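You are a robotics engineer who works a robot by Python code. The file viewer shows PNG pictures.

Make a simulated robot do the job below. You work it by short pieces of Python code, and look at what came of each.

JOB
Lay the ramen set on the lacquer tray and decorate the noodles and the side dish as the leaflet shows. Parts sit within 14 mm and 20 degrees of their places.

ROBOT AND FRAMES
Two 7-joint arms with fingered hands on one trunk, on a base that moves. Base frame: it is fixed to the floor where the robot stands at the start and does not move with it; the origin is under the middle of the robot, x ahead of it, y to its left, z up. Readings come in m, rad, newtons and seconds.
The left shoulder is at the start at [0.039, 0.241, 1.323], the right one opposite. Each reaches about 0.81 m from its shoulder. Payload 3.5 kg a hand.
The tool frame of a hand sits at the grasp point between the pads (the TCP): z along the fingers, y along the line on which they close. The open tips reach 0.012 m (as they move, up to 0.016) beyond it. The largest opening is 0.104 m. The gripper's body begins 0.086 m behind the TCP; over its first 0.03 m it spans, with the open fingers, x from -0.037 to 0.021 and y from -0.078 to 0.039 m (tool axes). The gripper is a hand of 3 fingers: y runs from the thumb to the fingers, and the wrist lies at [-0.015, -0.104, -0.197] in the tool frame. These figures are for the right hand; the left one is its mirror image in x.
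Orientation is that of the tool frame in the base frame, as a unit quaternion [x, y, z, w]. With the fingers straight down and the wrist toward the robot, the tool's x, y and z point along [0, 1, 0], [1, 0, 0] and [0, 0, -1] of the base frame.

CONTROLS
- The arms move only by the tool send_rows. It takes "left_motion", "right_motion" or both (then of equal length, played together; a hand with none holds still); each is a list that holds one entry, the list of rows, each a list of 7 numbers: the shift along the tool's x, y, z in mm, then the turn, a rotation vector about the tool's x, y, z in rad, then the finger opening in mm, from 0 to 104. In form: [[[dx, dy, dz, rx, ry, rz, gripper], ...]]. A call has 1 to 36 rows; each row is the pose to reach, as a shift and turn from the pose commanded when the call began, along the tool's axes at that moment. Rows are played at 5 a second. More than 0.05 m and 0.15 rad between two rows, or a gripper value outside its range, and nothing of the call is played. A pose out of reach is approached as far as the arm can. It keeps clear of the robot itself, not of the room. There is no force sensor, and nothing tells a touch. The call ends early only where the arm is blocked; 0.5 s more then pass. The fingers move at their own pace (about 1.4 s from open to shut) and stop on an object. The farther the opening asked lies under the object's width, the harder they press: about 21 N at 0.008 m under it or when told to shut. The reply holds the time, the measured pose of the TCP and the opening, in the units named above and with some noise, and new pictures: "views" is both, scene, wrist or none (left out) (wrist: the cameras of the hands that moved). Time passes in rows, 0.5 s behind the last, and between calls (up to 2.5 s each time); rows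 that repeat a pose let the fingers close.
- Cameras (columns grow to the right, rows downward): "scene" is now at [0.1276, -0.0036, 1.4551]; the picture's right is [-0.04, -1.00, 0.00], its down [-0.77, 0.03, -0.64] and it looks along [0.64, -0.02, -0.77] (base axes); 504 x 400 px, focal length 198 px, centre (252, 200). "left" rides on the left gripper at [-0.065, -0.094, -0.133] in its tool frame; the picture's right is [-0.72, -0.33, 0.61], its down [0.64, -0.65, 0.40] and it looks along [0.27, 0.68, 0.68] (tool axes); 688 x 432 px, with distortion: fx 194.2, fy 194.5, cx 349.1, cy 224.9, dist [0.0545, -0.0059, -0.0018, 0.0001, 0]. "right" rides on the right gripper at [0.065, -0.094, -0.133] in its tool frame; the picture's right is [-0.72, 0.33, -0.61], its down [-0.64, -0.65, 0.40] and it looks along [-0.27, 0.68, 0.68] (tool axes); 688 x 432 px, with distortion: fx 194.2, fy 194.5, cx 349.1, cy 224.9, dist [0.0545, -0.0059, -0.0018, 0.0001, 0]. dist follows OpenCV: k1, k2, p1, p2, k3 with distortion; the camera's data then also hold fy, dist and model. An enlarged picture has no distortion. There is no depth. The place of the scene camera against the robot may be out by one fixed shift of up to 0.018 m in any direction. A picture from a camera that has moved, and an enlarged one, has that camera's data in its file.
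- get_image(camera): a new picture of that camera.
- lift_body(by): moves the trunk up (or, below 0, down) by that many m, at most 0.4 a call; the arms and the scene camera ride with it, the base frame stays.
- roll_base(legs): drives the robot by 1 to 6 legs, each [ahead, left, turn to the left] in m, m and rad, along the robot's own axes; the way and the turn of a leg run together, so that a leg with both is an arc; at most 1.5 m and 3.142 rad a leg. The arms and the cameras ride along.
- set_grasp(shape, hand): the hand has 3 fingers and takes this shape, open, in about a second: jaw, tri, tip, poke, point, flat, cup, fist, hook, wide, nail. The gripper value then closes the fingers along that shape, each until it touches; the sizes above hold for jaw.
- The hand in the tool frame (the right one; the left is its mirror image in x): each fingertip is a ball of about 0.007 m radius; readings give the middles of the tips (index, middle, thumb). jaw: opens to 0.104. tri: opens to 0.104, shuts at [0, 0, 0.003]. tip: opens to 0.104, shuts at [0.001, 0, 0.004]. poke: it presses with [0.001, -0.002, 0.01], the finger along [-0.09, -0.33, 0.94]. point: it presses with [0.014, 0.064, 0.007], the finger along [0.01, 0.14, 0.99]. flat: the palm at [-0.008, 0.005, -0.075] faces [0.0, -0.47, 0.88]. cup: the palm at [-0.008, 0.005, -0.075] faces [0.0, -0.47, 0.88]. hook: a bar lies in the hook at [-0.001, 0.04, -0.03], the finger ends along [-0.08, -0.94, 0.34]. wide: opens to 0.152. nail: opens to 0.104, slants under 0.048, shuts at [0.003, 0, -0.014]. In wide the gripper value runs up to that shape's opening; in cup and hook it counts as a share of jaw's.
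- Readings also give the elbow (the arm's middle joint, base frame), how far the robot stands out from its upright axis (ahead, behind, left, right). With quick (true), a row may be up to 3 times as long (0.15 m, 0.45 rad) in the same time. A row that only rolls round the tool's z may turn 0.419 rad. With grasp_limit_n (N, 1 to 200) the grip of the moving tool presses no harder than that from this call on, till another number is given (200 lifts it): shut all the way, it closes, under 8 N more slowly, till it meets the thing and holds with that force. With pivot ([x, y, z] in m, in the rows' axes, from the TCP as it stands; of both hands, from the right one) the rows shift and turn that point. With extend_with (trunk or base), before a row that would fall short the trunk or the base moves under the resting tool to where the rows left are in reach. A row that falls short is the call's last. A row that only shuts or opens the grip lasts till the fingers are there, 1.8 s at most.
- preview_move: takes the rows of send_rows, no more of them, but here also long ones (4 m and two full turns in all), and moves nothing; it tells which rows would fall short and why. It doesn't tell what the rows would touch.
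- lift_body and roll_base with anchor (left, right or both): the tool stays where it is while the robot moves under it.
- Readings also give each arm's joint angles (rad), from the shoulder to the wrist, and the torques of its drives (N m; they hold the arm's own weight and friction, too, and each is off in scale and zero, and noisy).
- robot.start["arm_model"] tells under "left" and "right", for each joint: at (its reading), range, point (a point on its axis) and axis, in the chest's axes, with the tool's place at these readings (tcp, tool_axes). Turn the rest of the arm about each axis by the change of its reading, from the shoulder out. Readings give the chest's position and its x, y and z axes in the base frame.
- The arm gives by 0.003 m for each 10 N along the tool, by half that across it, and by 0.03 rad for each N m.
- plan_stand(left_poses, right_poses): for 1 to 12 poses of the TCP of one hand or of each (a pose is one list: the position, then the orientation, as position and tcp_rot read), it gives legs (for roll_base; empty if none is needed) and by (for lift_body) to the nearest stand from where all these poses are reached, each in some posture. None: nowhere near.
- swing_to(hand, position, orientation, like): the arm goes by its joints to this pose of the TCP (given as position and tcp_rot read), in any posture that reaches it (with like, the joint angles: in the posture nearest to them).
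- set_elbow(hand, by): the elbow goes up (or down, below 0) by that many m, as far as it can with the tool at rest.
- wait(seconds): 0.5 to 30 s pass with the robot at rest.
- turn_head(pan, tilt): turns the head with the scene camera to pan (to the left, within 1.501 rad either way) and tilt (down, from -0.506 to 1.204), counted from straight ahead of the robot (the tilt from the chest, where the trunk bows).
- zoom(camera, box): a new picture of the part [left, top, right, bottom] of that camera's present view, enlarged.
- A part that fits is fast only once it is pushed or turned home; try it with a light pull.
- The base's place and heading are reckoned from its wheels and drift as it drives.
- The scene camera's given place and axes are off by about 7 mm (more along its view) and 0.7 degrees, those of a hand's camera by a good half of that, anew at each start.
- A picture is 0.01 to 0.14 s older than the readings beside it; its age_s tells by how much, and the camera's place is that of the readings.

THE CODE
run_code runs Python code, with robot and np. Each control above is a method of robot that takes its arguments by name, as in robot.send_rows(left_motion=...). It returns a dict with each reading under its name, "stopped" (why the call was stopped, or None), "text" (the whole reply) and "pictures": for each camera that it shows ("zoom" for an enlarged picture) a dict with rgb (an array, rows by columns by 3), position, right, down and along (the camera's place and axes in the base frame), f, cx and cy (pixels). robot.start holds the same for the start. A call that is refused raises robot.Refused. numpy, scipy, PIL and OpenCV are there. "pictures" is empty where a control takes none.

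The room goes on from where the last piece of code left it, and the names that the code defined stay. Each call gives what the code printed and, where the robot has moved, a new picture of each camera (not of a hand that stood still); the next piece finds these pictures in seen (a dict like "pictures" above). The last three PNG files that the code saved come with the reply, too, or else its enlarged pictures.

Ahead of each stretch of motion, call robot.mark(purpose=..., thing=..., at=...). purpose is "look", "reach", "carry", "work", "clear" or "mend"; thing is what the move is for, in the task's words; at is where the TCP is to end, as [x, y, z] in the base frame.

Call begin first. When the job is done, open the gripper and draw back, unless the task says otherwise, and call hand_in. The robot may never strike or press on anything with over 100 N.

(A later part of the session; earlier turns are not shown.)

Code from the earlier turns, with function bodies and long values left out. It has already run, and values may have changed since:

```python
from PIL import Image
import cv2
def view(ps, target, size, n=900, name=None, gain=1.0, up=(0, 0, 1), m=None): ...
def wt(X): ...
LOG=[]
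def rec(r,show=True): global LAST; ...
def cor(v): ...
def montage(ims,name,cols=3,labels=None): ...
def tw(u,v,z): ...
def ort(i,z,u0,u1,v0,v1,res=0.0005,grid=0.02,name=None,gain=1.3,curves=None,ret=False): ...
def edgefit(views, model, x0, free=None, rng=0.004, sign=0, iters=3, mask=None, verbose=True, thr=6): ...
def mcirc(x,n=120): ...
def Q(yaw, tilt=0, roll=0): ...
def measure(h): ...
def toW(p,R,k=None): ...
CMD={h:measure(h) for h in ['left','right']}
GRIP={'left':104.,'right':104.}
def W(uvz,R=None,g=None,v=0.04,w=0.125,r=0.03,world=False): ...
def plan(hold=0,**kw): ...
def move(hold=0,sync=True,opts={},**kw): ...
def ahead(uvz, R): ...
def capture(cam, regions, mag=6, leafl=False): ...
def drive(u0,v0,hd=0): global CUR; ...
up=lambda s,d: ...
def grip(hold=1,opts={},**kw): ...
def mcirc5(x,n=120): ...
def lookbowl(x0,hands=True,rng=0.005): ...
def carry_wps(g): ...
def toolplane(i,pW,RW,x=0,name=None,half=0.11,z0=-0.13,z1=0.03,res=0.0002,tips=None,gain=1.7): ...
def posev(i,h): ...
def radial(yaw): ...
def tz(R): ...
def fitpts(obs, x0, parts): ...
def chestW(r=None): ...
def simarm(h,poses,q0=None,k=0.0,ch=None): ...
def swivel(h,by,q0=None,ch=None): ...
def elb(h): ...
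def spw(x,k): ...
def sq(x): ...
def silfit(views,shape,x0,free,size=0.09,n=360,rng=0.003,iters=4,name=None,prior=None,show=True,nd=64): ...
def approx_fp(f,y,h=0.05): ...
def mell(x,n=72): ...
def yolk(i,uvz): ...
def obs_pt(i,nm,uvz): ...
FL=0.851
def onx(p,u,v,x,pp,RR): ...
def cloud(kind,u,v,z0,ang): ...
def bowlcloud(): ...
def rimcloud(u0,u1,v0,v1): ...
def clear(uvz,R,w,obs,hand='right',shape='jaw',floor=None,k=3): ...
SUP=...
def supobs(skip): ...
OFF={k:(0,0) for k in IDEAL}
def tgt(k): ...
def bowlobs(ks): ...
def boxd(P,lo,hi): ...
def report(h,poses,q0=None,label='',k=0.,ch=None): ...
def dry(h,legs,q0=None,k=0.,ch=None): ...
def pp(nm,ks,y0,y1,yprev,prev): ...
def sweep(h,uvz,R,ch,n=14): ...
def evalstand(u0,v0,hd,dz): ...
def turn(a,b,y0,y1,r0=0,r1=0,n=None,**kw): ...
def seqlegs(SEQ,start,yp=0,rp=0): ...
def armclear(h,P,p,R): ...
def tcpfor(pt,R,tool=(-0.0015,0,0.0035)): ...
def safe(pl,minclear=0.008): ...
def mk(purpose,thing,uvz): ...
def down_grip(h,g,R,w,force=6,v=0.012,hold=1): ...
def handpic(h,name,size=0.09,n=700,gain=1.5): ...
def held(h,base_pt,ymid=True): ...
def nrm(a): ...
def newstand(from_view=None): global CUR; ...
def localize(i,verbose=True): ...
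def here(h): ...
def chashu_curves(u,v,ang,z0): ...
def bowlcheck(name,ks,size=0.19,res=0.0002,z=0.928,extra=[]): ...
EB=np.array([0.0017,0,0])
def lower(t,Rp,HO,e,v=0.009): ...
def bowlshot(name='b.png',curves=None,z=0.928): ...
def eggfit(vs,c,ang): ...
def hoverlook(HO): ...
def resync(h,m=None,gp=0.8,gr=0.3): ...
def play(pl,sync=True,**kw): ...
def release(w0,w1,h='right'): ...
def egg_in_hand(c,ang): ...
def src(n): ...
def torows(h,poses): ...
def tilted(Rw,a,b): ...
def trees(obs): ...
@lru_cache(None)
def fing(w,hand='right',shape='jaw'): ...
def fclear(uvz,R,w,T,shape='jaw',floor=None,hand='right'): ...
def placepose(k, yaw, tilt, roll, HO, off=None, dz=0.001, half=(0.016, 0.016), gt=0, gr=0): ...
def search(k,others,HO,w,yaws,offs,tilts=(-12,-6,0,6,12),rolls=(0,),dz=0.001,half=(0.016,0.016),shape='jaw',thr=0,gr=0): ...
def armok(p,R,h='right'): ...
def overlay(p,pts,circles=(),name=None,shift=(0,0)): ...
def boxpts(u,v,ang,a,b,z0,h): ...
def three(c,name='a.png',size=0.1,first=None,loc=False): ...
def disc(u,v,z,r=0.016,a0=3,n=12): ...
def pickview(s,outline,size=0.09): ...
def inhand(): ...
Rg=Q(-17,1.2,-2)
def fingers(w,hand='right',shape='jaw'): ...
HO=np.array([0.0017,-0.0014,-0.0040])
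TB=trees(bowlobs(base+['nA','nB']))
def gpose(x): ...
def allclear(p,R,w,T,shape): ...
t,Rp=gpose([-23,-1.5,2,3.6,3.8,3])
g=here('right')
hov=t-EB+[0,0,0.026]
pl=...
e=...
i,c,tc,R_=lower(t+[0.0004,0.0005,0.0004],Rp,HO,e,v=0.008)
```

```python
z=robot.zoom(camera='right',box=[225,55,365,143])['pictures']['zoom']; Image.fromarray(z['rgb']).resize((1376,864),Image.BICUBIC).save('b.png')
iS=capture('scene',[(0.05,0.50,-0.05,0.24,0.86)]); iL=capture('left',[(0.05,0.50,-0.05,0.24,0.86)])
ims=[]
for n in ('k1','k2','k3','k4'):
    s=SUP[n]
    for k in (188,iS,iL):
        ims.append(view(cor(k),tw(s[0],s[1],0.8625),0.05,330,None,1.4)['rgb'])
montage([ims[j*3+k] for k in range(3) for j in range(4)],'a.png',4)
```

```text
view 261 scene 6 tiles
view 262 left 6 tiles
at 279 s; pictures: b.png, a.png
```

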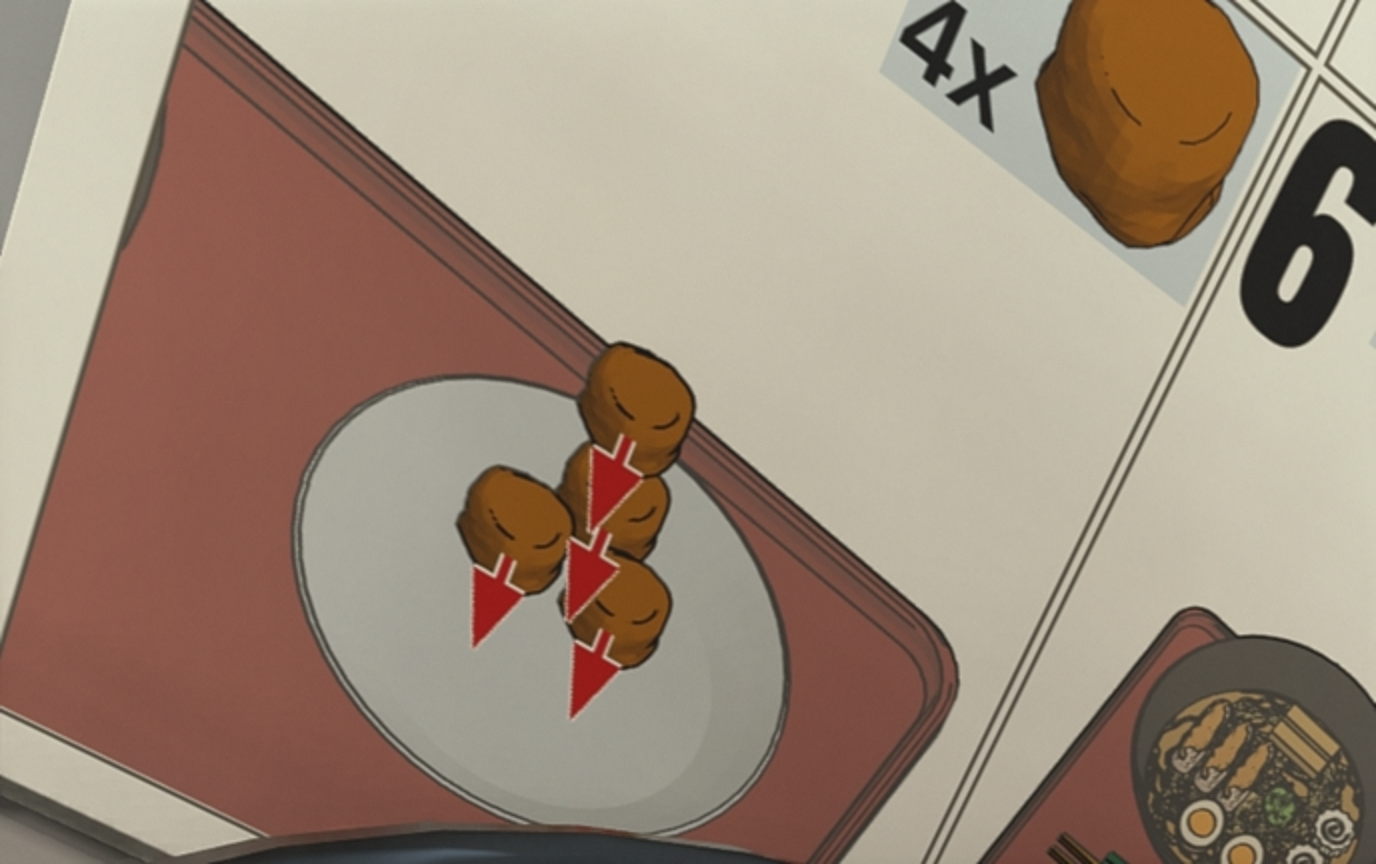

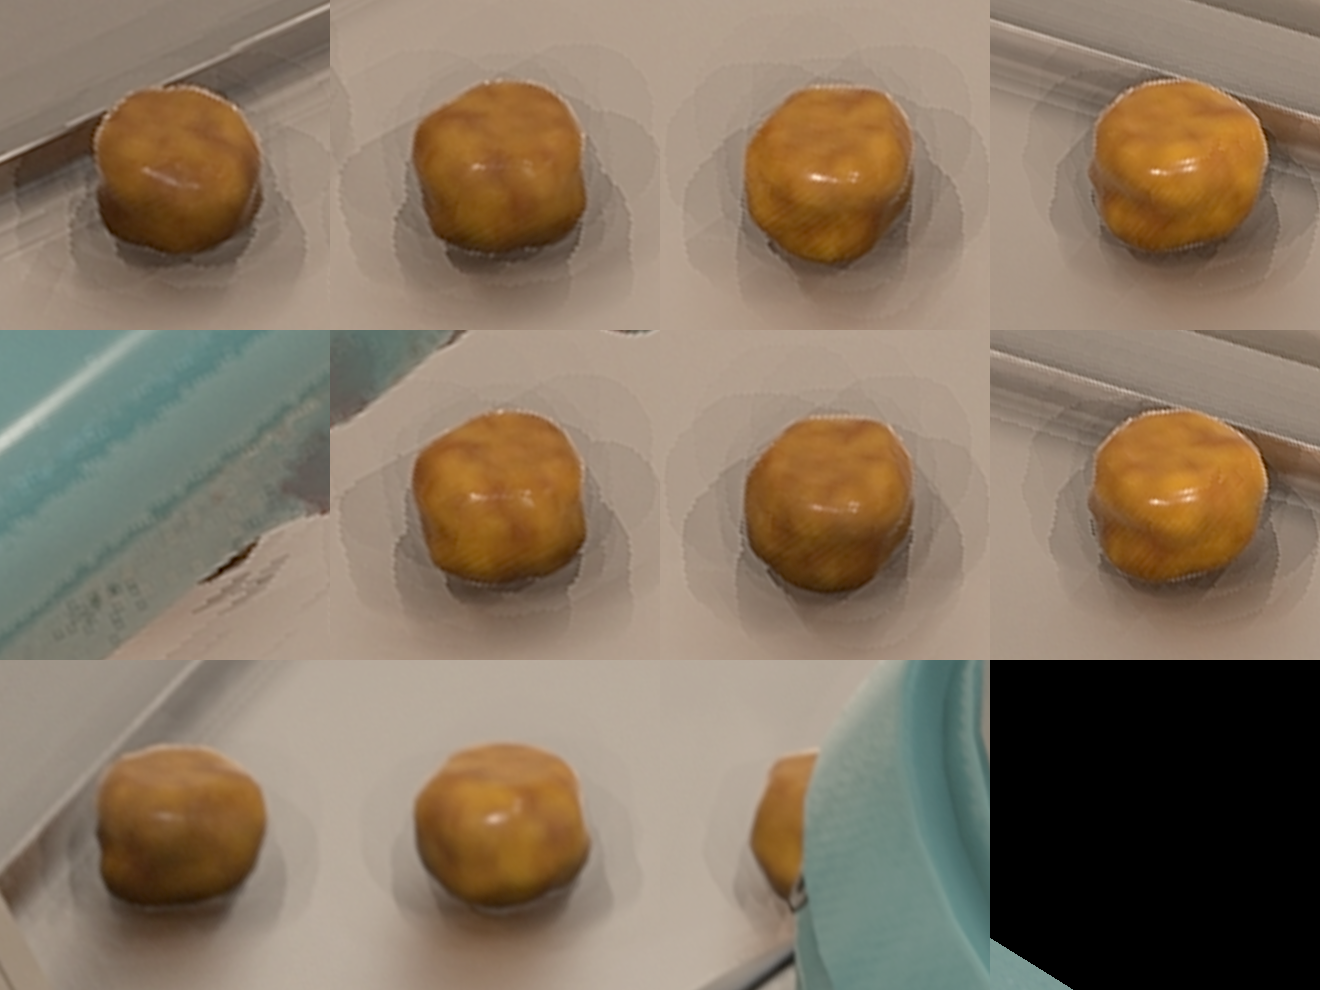

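```python
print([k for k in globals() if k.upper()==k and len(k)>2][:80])
montage([ort(k,0.878,0.04,0.20,-0.015,0.145,res=0.00025,grid=0.01) for k in (261,262,188)],'a.png',3)
for ks in ([261],[262],[261,262]):
    try: edgefit(ks,mcirc,[0.1215,0.0643,0.878,0.0625],free=[0,1] if len(ks)==1 else [0,1,2,3],rng=0.003)
    except Exception as ex: print(ex)
for n in ('k1','k2','k3','k4'):
    s=SUP[n]; obs=[]
    for k in (188,):
        a=ort(k,0.861,s[0]-.03,s[0]+.03,s[1]-.03,s[1]+.03,res=0.0002,ret=True).astype(int); m=((a[...,0]-a[...,2])>0.55*a[...,0])&(a[...,0]>60)
        m=cv2.morphologyEx(m.astype(np.uint8),cv2.MORPH_CLOSE,np.ones((15,15),np.uint8)); yy,xx=np.nonzero(m); print(n,s[0]-.03+(xx.mean()+.5)*0.0002,s[1]+.03-(yy.mean()+.5)*0.0002,len(xx)*0.04)
```

```text
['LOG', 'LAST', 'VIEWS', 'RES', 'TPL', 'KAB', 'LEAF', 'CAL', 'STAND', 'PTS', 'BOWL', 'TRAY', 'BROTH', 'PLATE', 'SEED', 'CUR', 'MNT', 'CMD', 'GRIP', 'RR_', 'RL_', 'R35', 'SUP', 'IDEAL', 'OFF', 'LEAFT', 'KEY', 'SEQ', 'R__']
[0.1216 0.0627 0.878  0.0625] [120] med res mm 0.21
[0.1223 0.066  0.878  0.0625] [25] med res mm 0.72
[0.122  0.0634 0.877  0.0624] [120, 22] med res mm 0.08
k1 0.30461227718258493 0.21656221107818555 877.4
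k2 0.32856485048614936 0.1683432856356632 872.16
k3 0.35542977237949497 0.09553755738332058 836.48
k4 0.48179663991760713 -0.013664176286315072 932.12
at 279 s; pictures: a.png
```

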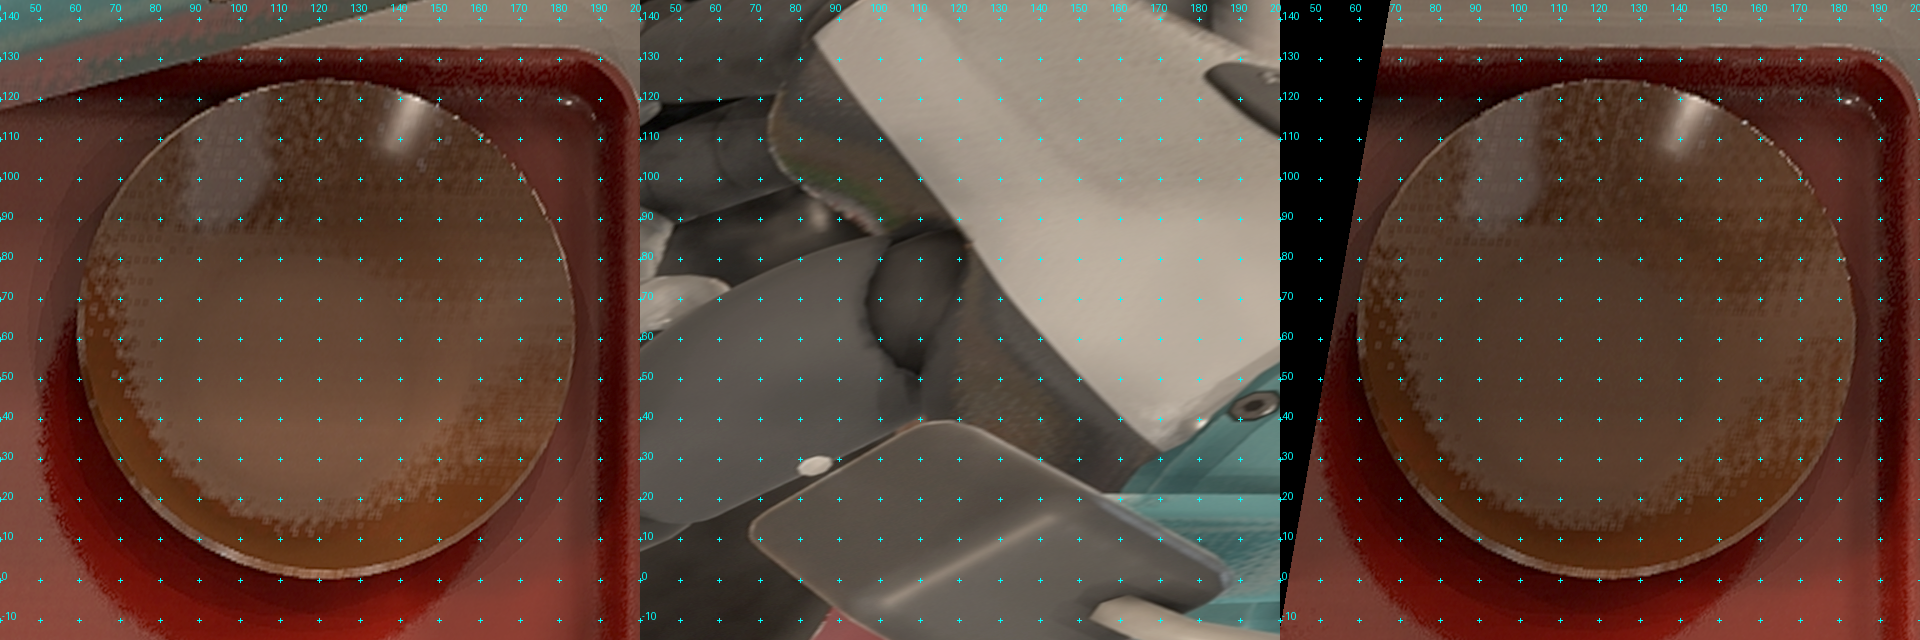

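```python
SUP.update(k1=(0.305,0.219,0),k2=(0.329,0.171,0),k3=(0.356,0.098,0),k4=(0.483,-0.011,0)); PC=np.array([0.1218,0.0633]); ZP=0.8595
s=SUP['k3']; HK=(-0.0025,0.0003,0.016); Rg=Q(-30); g=tcpfor([s[0],s[1],FL],Rg,HK); hov=g+[0,0,0.036]; p0=here('right')
pl=plan(right=[W(p0+[0,0,0.025],v=0.011),W(p0+[0.002,0,0.058],g=36,v=0.022),W([0.14,0.06,0.975],Q(-27),104),W(hov+[-0.04,-0.005,0.03],Rg,104),W(hov,Rg,104,v=0.025)])
if safe(pl):
    mk('reach','first chicken piece',g); r=play(pl)
    r=rec(robot.set_grasp(shape='jaw',hand='right'),False); GRIP['right']=104; print(np.array(r['right_fingertips'])*1000); resync('right')
    def kfit(k,c,z=0.861,show=None):
        a=ort(k,z,c[0]-.03,c[0]+.03,c[1]-.03,c[1]+.03,res=0.0002,ret=True).astype(int); m=((a[...,0]-a[...,2])>0.5*a[...,0])&(a[...,0]>50)
        m=cv2.morphologyEx(m.astype(np.uint8),cv2.MORPH_CLOSE,np.ones((15,15),np.uint8)); n_,lab=cv2.connectedComponents(m); m=lab==lab[150,150]; yy,xx=np.nonzero(m)
        u,v=c[0]-.03+(xx.mean()+.5)*0.0002,c[1]+.03-(yy.mean()+.5)*0.0002; print('blob',k,round(u,4),round(v,4),'area',len(xx)*0.04); return np.array([u,v])
    reg=[(s[0]-.035,s[0]+.035,s[1]-.035,s[1]+.035,0.861)]
    iR=capture('right',reg,mag=4); iL=capture('left',reg,mag=6); kc=kfit(iR,s); kfit(iL,s)
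    montage([ort(k,0.861,s[0]-.035,s[0]+.035,s[1]-.035,s[1]+.035,res=0.00014,grid=0.01) for k in (iR,iL)],'a.png',2)
    bowlshot('b.png',z=0.92)
```

```text
right      n=17 clear 0.036 bowl8 | margin 0.47 j6 | err 0.000 | end [ 1.78  1.13 -2.07  1.63  0.88 -0.91  1.39] elbow [ 0.41 -0.24  1.21]
right uvz [354.5  97.9 902.6] yaw -30.3 tilt -0.2 roll -0.2 | off cmd mm [ 0.8 -1.1 -0.4] deg 0.42 | width 95.2 q [ 1.76  1.14 -2.04  1.63  0.88 -0.92  1.38]
[[  5.7  58.    3.2]
 [-11.2  54.7   3.6]
 [  0.  -58.5   1.7]]
view 263 right 1 tiles
view 264 left 1 tiles
blob 263 0.3563 0.0969 area 624.88
blob 264 0.3568 0.095 area 1180.04
view 265 scene 4 tiles
view 266 left 6 tiles
localize 265 40 pts: true-read mm [ 1.3  0.  -0. ]
localize 266 30 pts: true-read mm [1.5 0.2 0.1]
at 288 s; pictures: scene, right, a.png, b.png
```

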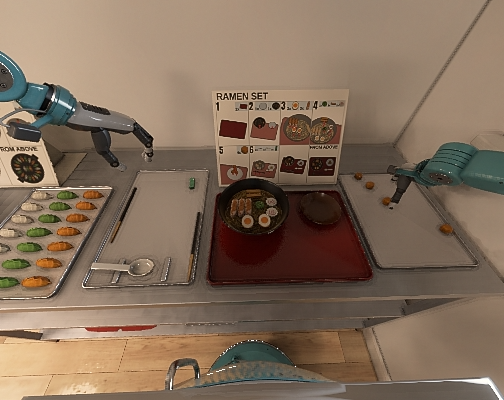

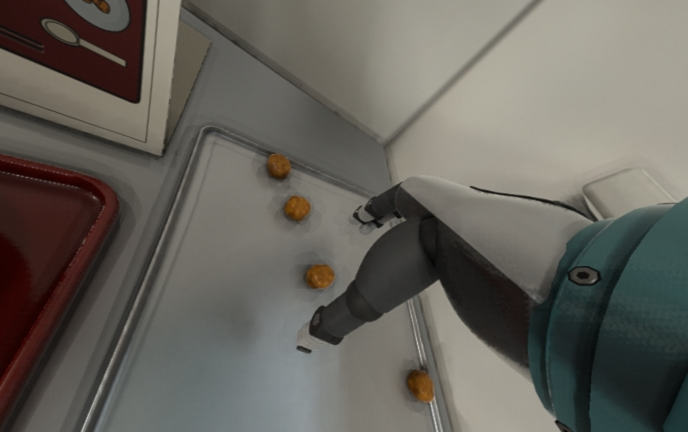

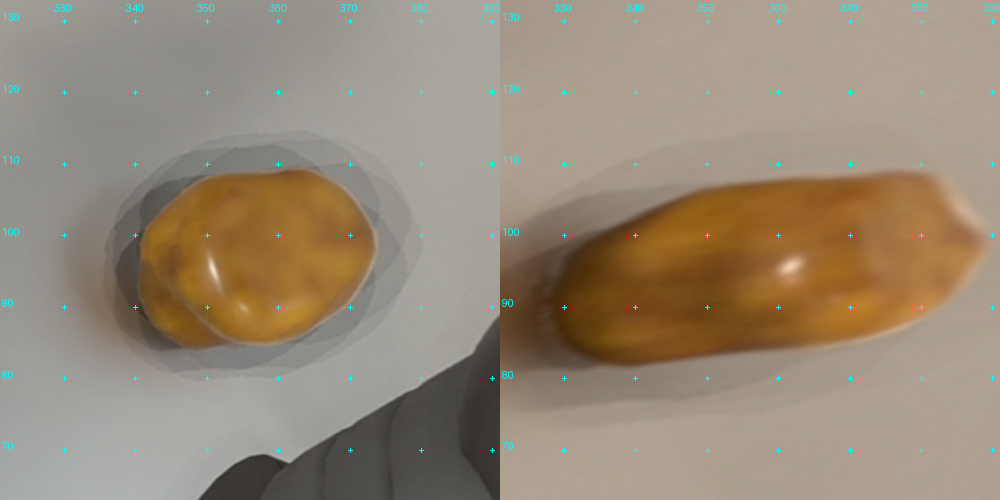

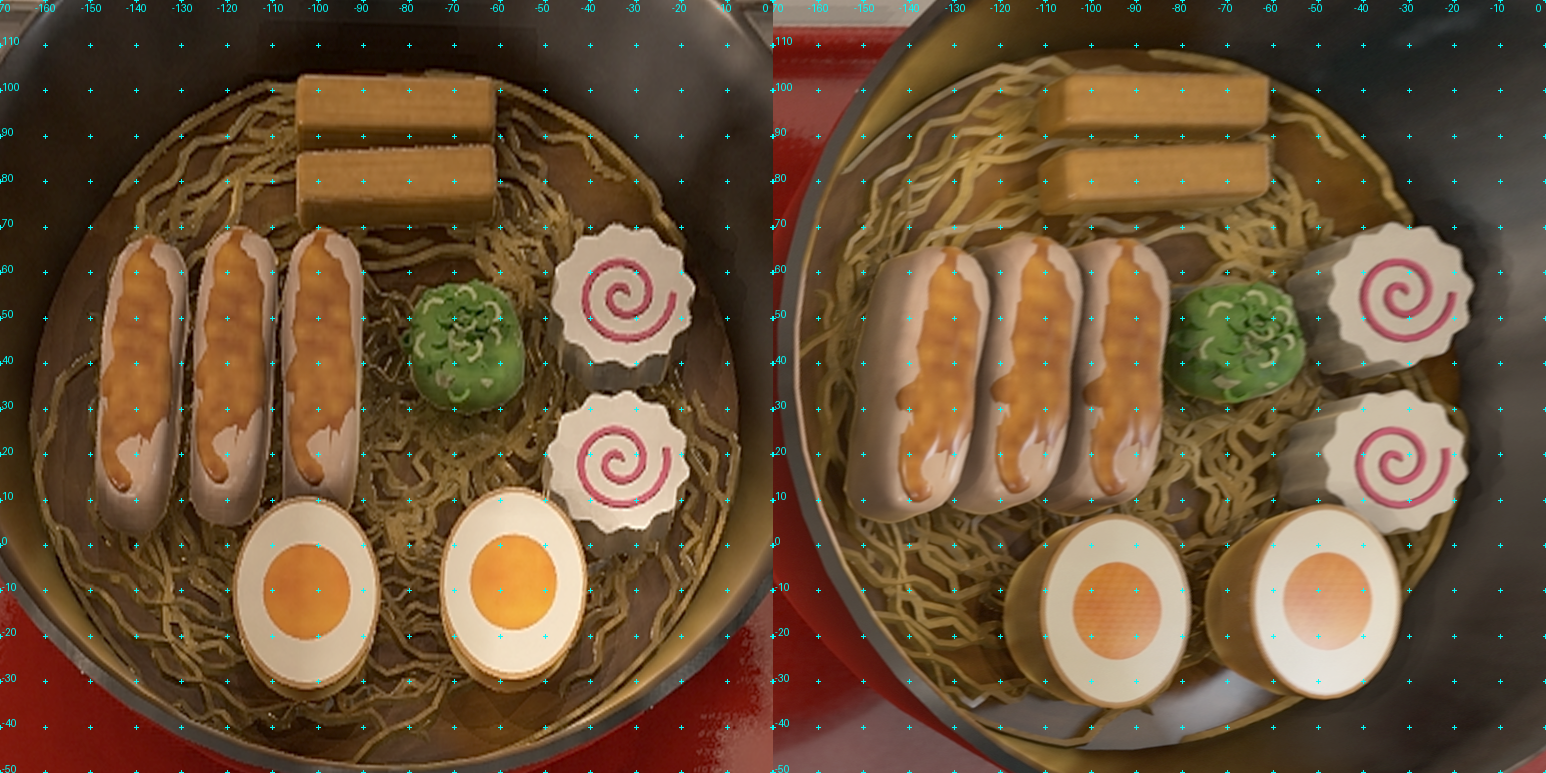

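```python
s=SUP['k3']=(kc[0],kc[1],0); g=tcpfor([s[0],s[1],FL+0.0005],Rg,HK)
r=move(sync=False,right=[W(g+[0,0,0.024],Rg,40,v=0.012),W(g,Rg,36,v=0.009)])
print(np.array(r['right_fingertips'])*1000,np.round(LAST['right_joint torques'],2),np.round(LOG[-2]['right_joint torques'],2))
vs=pickview(s,disc(s[0],s[1],0.861,r=0.0125),size=0.08)
```

```text
right uvz [353.   98.3 868.1] yaw -30.3 tilt 0.3 roll 0.2 | off cmd mm [-1.   0.4  0.6] deg 0.40 | width 35.6 q [ 1.7   1.1  -2.08  1.59  0.81 -0.84  1.48]
[[  6.3  22.5   2.9]
 [-11.4  25.1   4.1]
 [ -0.2 -26.    3.3]] [ 9.44 -0.31  5.79 -0.6  -0.34  0.27  0.  ] [ 9.76 -0.38  5.86 -0.4  -0.46  0.23  0.05]
view 267 right 2 tiles
view 268 left 1 tiles
view 269 scene 1 tiles
at 292 s; pictures: scene, right, a.png
```

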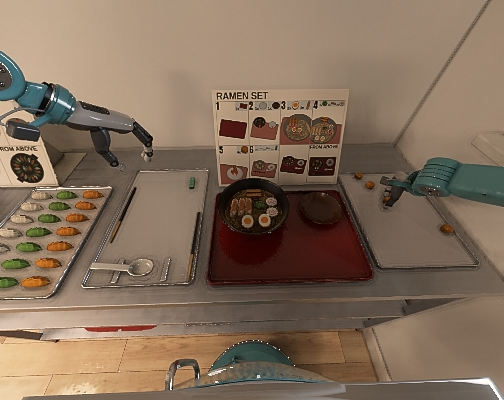

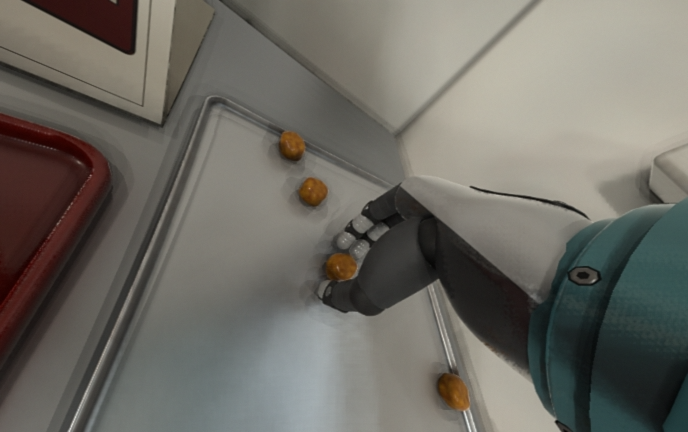

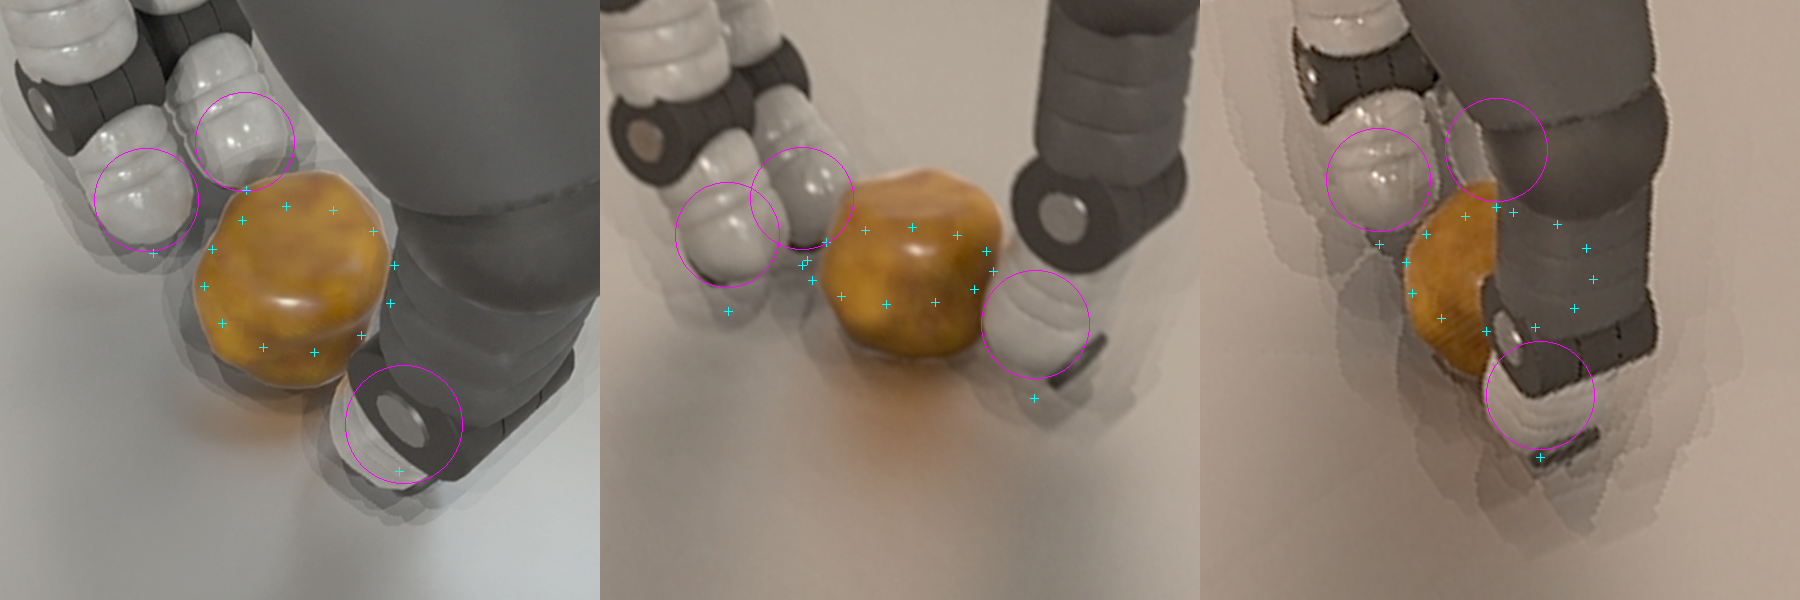

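```python
def sinkgrip(dz,force=4,shift=(0,0),h='right'):
    p0,R0=toW(*CMD[h]); p1=tw(*(wt(p0)+[shift[0],shift[1],-dz])); w=GRIP[h]
    r=play({h:[(p1,R0,float(w)),(p1,R0,0.)]},False,grasp_limit_n=force); print(np.array(r[h+'_fingertips'])*1000,np.round(r[h+'_joint torques'],2)); return r
r=sinkgrip(0.0016); a0=inhand(); HO=held('right',[s[0],s[1],FL+0.0005],False)
t=tcpfor([*(PC+[0.0147,-0.0085]),ZP+0.0015],Rg,HO); mk('carry','first chicken piece',t); g=here('right')
r=move(sync=False,right=[W(g+[0,0,0.02],Rg,v=0.011)]); print(np.array(r['right_fingertips'])*1000)
a1=inhand(); montage([a0,a1,(127+(a1.astype(int)-a0)//2).astype(np.uint8)],'b.png',3)
p_,R_=toW(*measure('right')); c=wt(p_+R_.apply(HO)); vs,PV=three(c+[0,0,0.005],size=0.08)
```

```text
right uvz [353.5  98.7 866.3] yaw -30.2 tilt 0.2 roll 0.1 | off cmd mm [-0.5  0.9  0.4] deg 0.34 | width 19.9 q [ 1.7   1.1  -2.08  1.58  0.8  -0.84  1.48]
[[  5.3  16.    3.9]
 [-11.3  17.5   3.6]
 [ -0.6 -18.2   2.9]] [ 9.7   0.6   5.55 -0.39 -0.41  0.17  0.03]
view 270 right 2 tiles
held at [-3.5 -0.2 14.8]
right uvz [353.7  98.2 887.5] yaw -30.3 tilt 0.2 roll 0.1 | off cmd mm [-0.3  0.3  1.6] deg 0.38 | width 20.3 q [ 1.74  1.12 -2.06  1.62  0.84 -0.88  1.43]
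[[  5.3  16.    3.9]
 [-11.3  17.5   3.6]
 [ -0.6 -18.2   2.9]]
view 271 right 2 tiles
view 272 right 2 tiles
view 273 left 1 tiles
view 274 scene 1 tiles
at 295 s; pictures: scene, right, b.png, a.png
```

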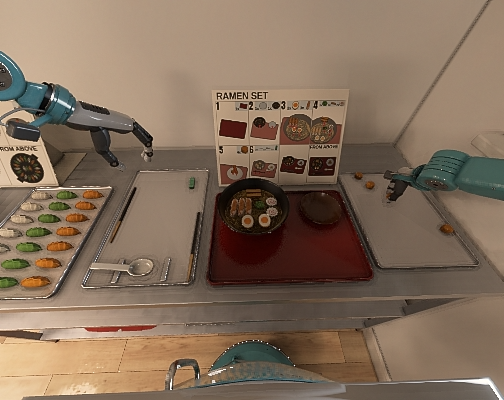

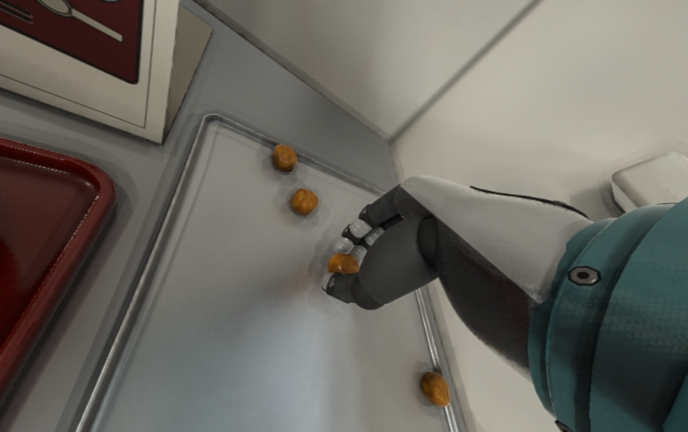

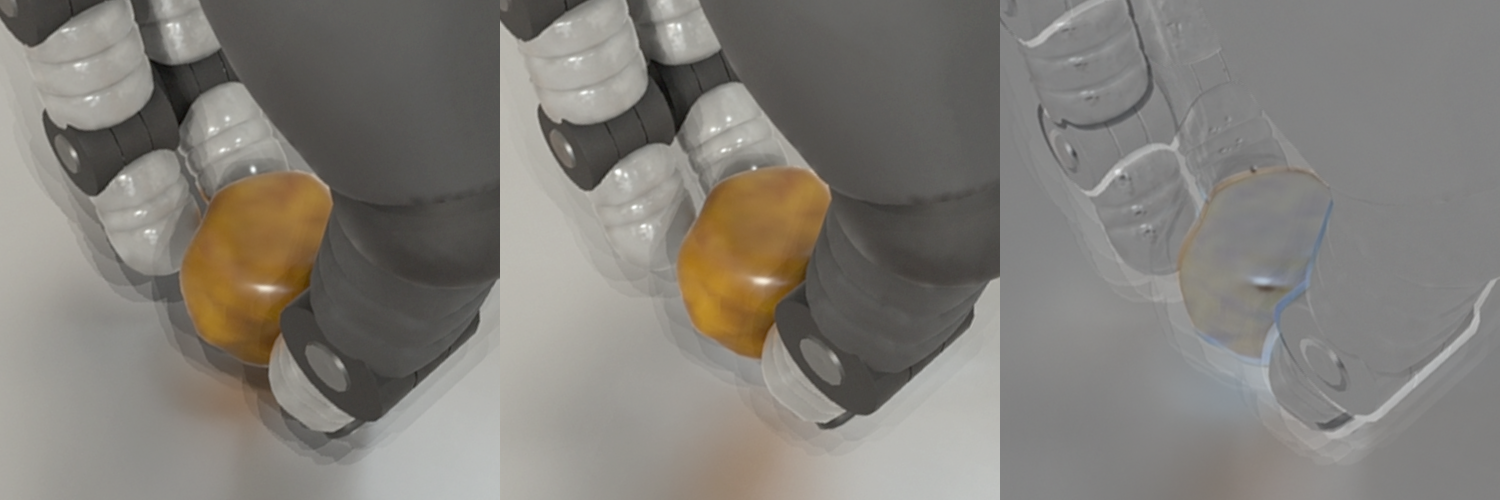

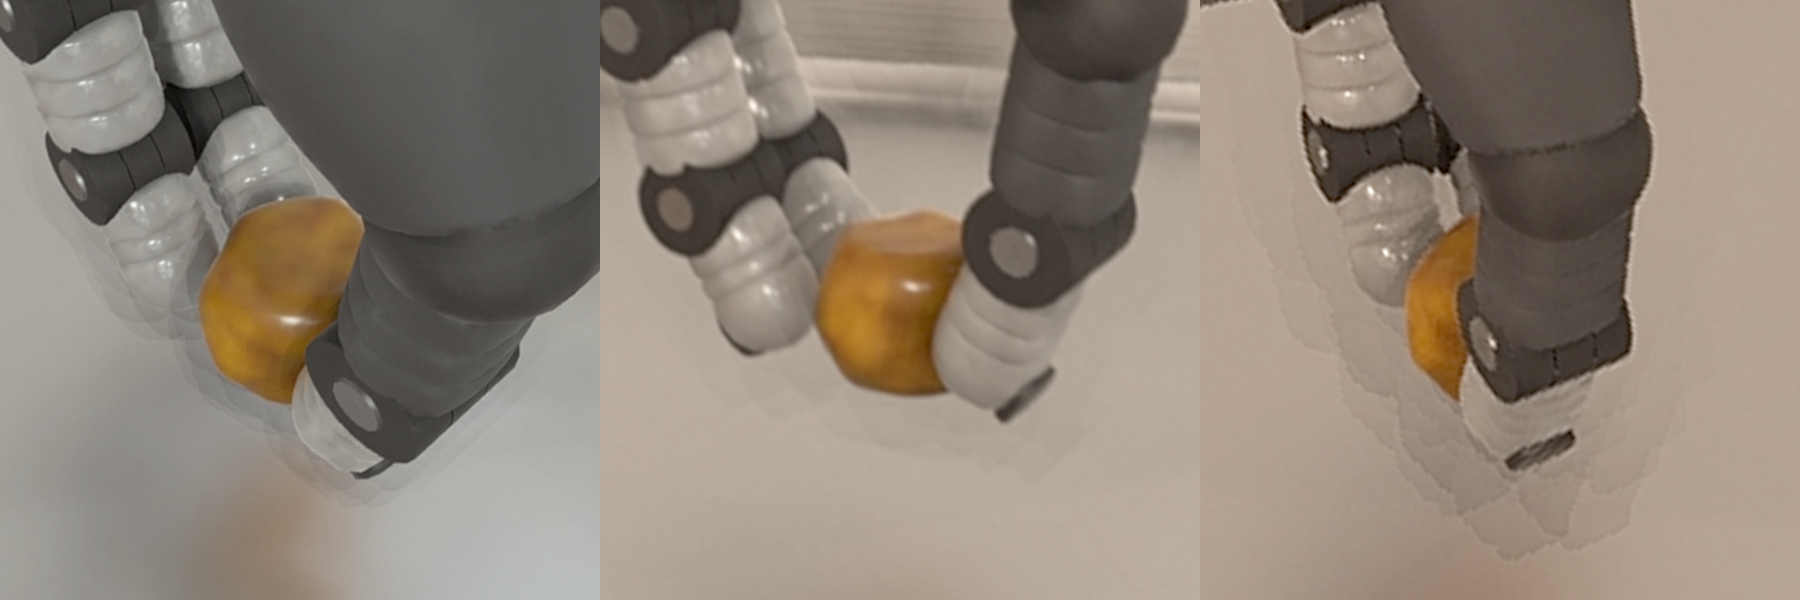

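```python
HO=np.array([-0.003,0.0003,0.0148]); SUP.pop('k3',None); Rp=Rg; t=tcpfor([*(PC+[0.0147,-0.0085]),ZP+0.0015],Rp,HO)
def plateloc(i):
    x=edgefit([i],mcirc,[PC[0],PC[1],0.8772,0.0624],free=[0,1,3],rng=0.004,iters=4)
    o=wt(cor(i)[0]['position']); k=0.0624/x[3]; X=o+(np.array([x[0],x[1],0.8772])-o)*k; e=np.r_[PC,0.8772]-X; print('plate: true-read',(e*1000).round(1)); return e
PR=[(0.05,0.195,-0.01,0.135,0.877)]
pl=plan(right=[W([0.32,0.09,0.915],Rg,v=0.03),W(t+[0.03,0,0.045],Rp),W(t+[0,0,0.02],Rp,v=0.02)])
if safe(pl):
    r=play(pl); i=capture('right',PR,mag=4); e=plateloc(i); p_,R_=toW(*measure('right')); c=wt(p_+R_.apply(HO))+e; print(c)
    vs,PV=three(c+[0,0,0.0],size=0.15,first=i)
    montage([overlay(p,disc(c[0]-d[0],c[1]-d[1],c[2]+0.0105-d[2],r=0.0125)+disc(PC[0]-d[0],PC[1]-d[1],0.8772-d[2],r=0.0624,n=36)) for p,d in zip(PV,[e,0*e,0*e])],'a.png',3)
```

```text
right      n=9 clear 0.063 bowl9 | margin 0.51 j3 | err 0.000 | end [ 1.7   0.74 -1.99  1.96  0.77 -1.38  1.97] elbow [ 0.33 -0.15  1.2 ]
right uvz [133.5  55.6 895.3] yaw -30.2 tilt 0.3 roll 0.1 | off cmd mm [-0.2 -0.4 -0.5] deg 0.37 | width 20.3 q [ 1.71  0.74 -2.01  1.96  0.77 -1.39  1.98]
view 275 right 6 tiles
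[0.1205 0.0645 0.8772 0.0619] [101] med res mm 0.2
plate: true-read [ 0.5 -1.7  1.3]
[0.1368 0.0527 0.8818]
view 276 left 1 tiles
view 277 scene 1 tiles
at 297 s; pictures: scene, right, a.png
```

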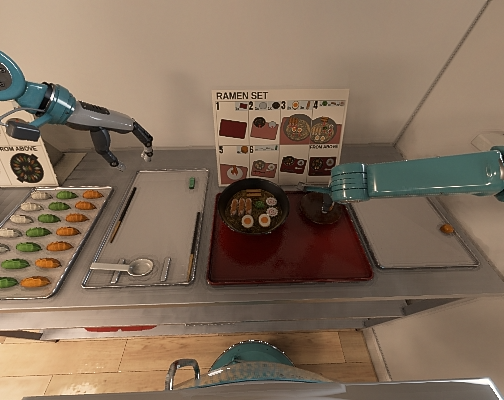

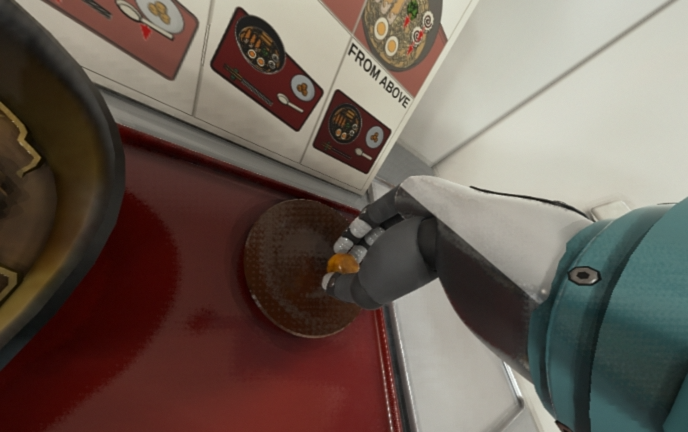

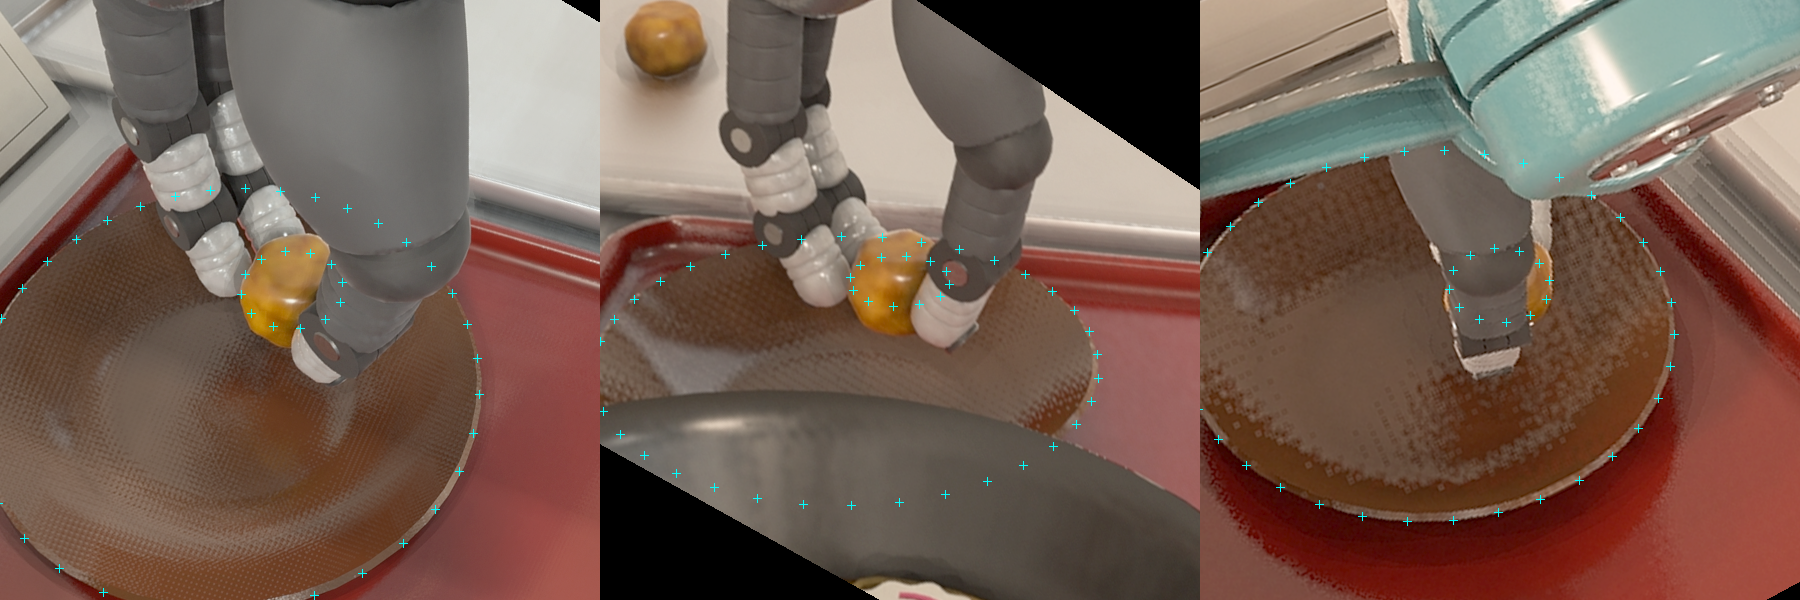

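```python
def lowerP(t,Rp,HO,e,v=0.009):
    r=move(sync=False,right=[W(t-e*[.8,.8,.4],Rp,v=v)]); print(np.round(LAST['right_joint torques'],2),np.round(LOG[-2]['right_joint torques'],2))
    i=capture('right',PR,mag=4); e=plateloc(i); p_,R_=toW(*measure('right')); c=wt(p_+R_.apply(HO))+e*[1,1,.4]; print('base rel. plate',((c-np.r_[PC,ZP])*1000).round(1)); return i,c
i,c=lowerP(t,Rp,HO,e)
vs,PV=three(c,size=0.11,first=i)
p=robot.get_image(camera='right')['pictures']['right']; Image.fromarray(p['rgb']).save('c.png')
z=robot.zoom(camera='right',box=[290,62,430,150])['pictures']['zoom']; Image.fromarray(z['rgb']).resize((1376,864),Image.BICUBIC).save('b.png'); ZFA=z
```

```text
right uvz [134.   58.5 875.2] yaw -30.2 tilt 0.2 roll 0.1 | off cmd mm [ 0.6  1.1 -0.1] deg 0.26 | width 20.3 q [ 1.66  0.72 -2.02  1.92  0.72 -1.36  2.  ]
[10.85  0.19  5.53  0.54 -0.63 -0.09  0.07] [10.92  0.22  5.69  0.14 -0.56 -0.08  0.02]
view 278 right 6 tiles
[0.1212 0.0651 0.8772 0.0619] [94] med res mm 0.16
plate: true-read [-0.1 -2.2  1. ]
base rel. plate [14.8 -8.2  1.3]
view 279 left 1 tiles
view 280 scene 1 tiles
at 298 s; pictures: scene, right, a.png, c.png, b.png
```

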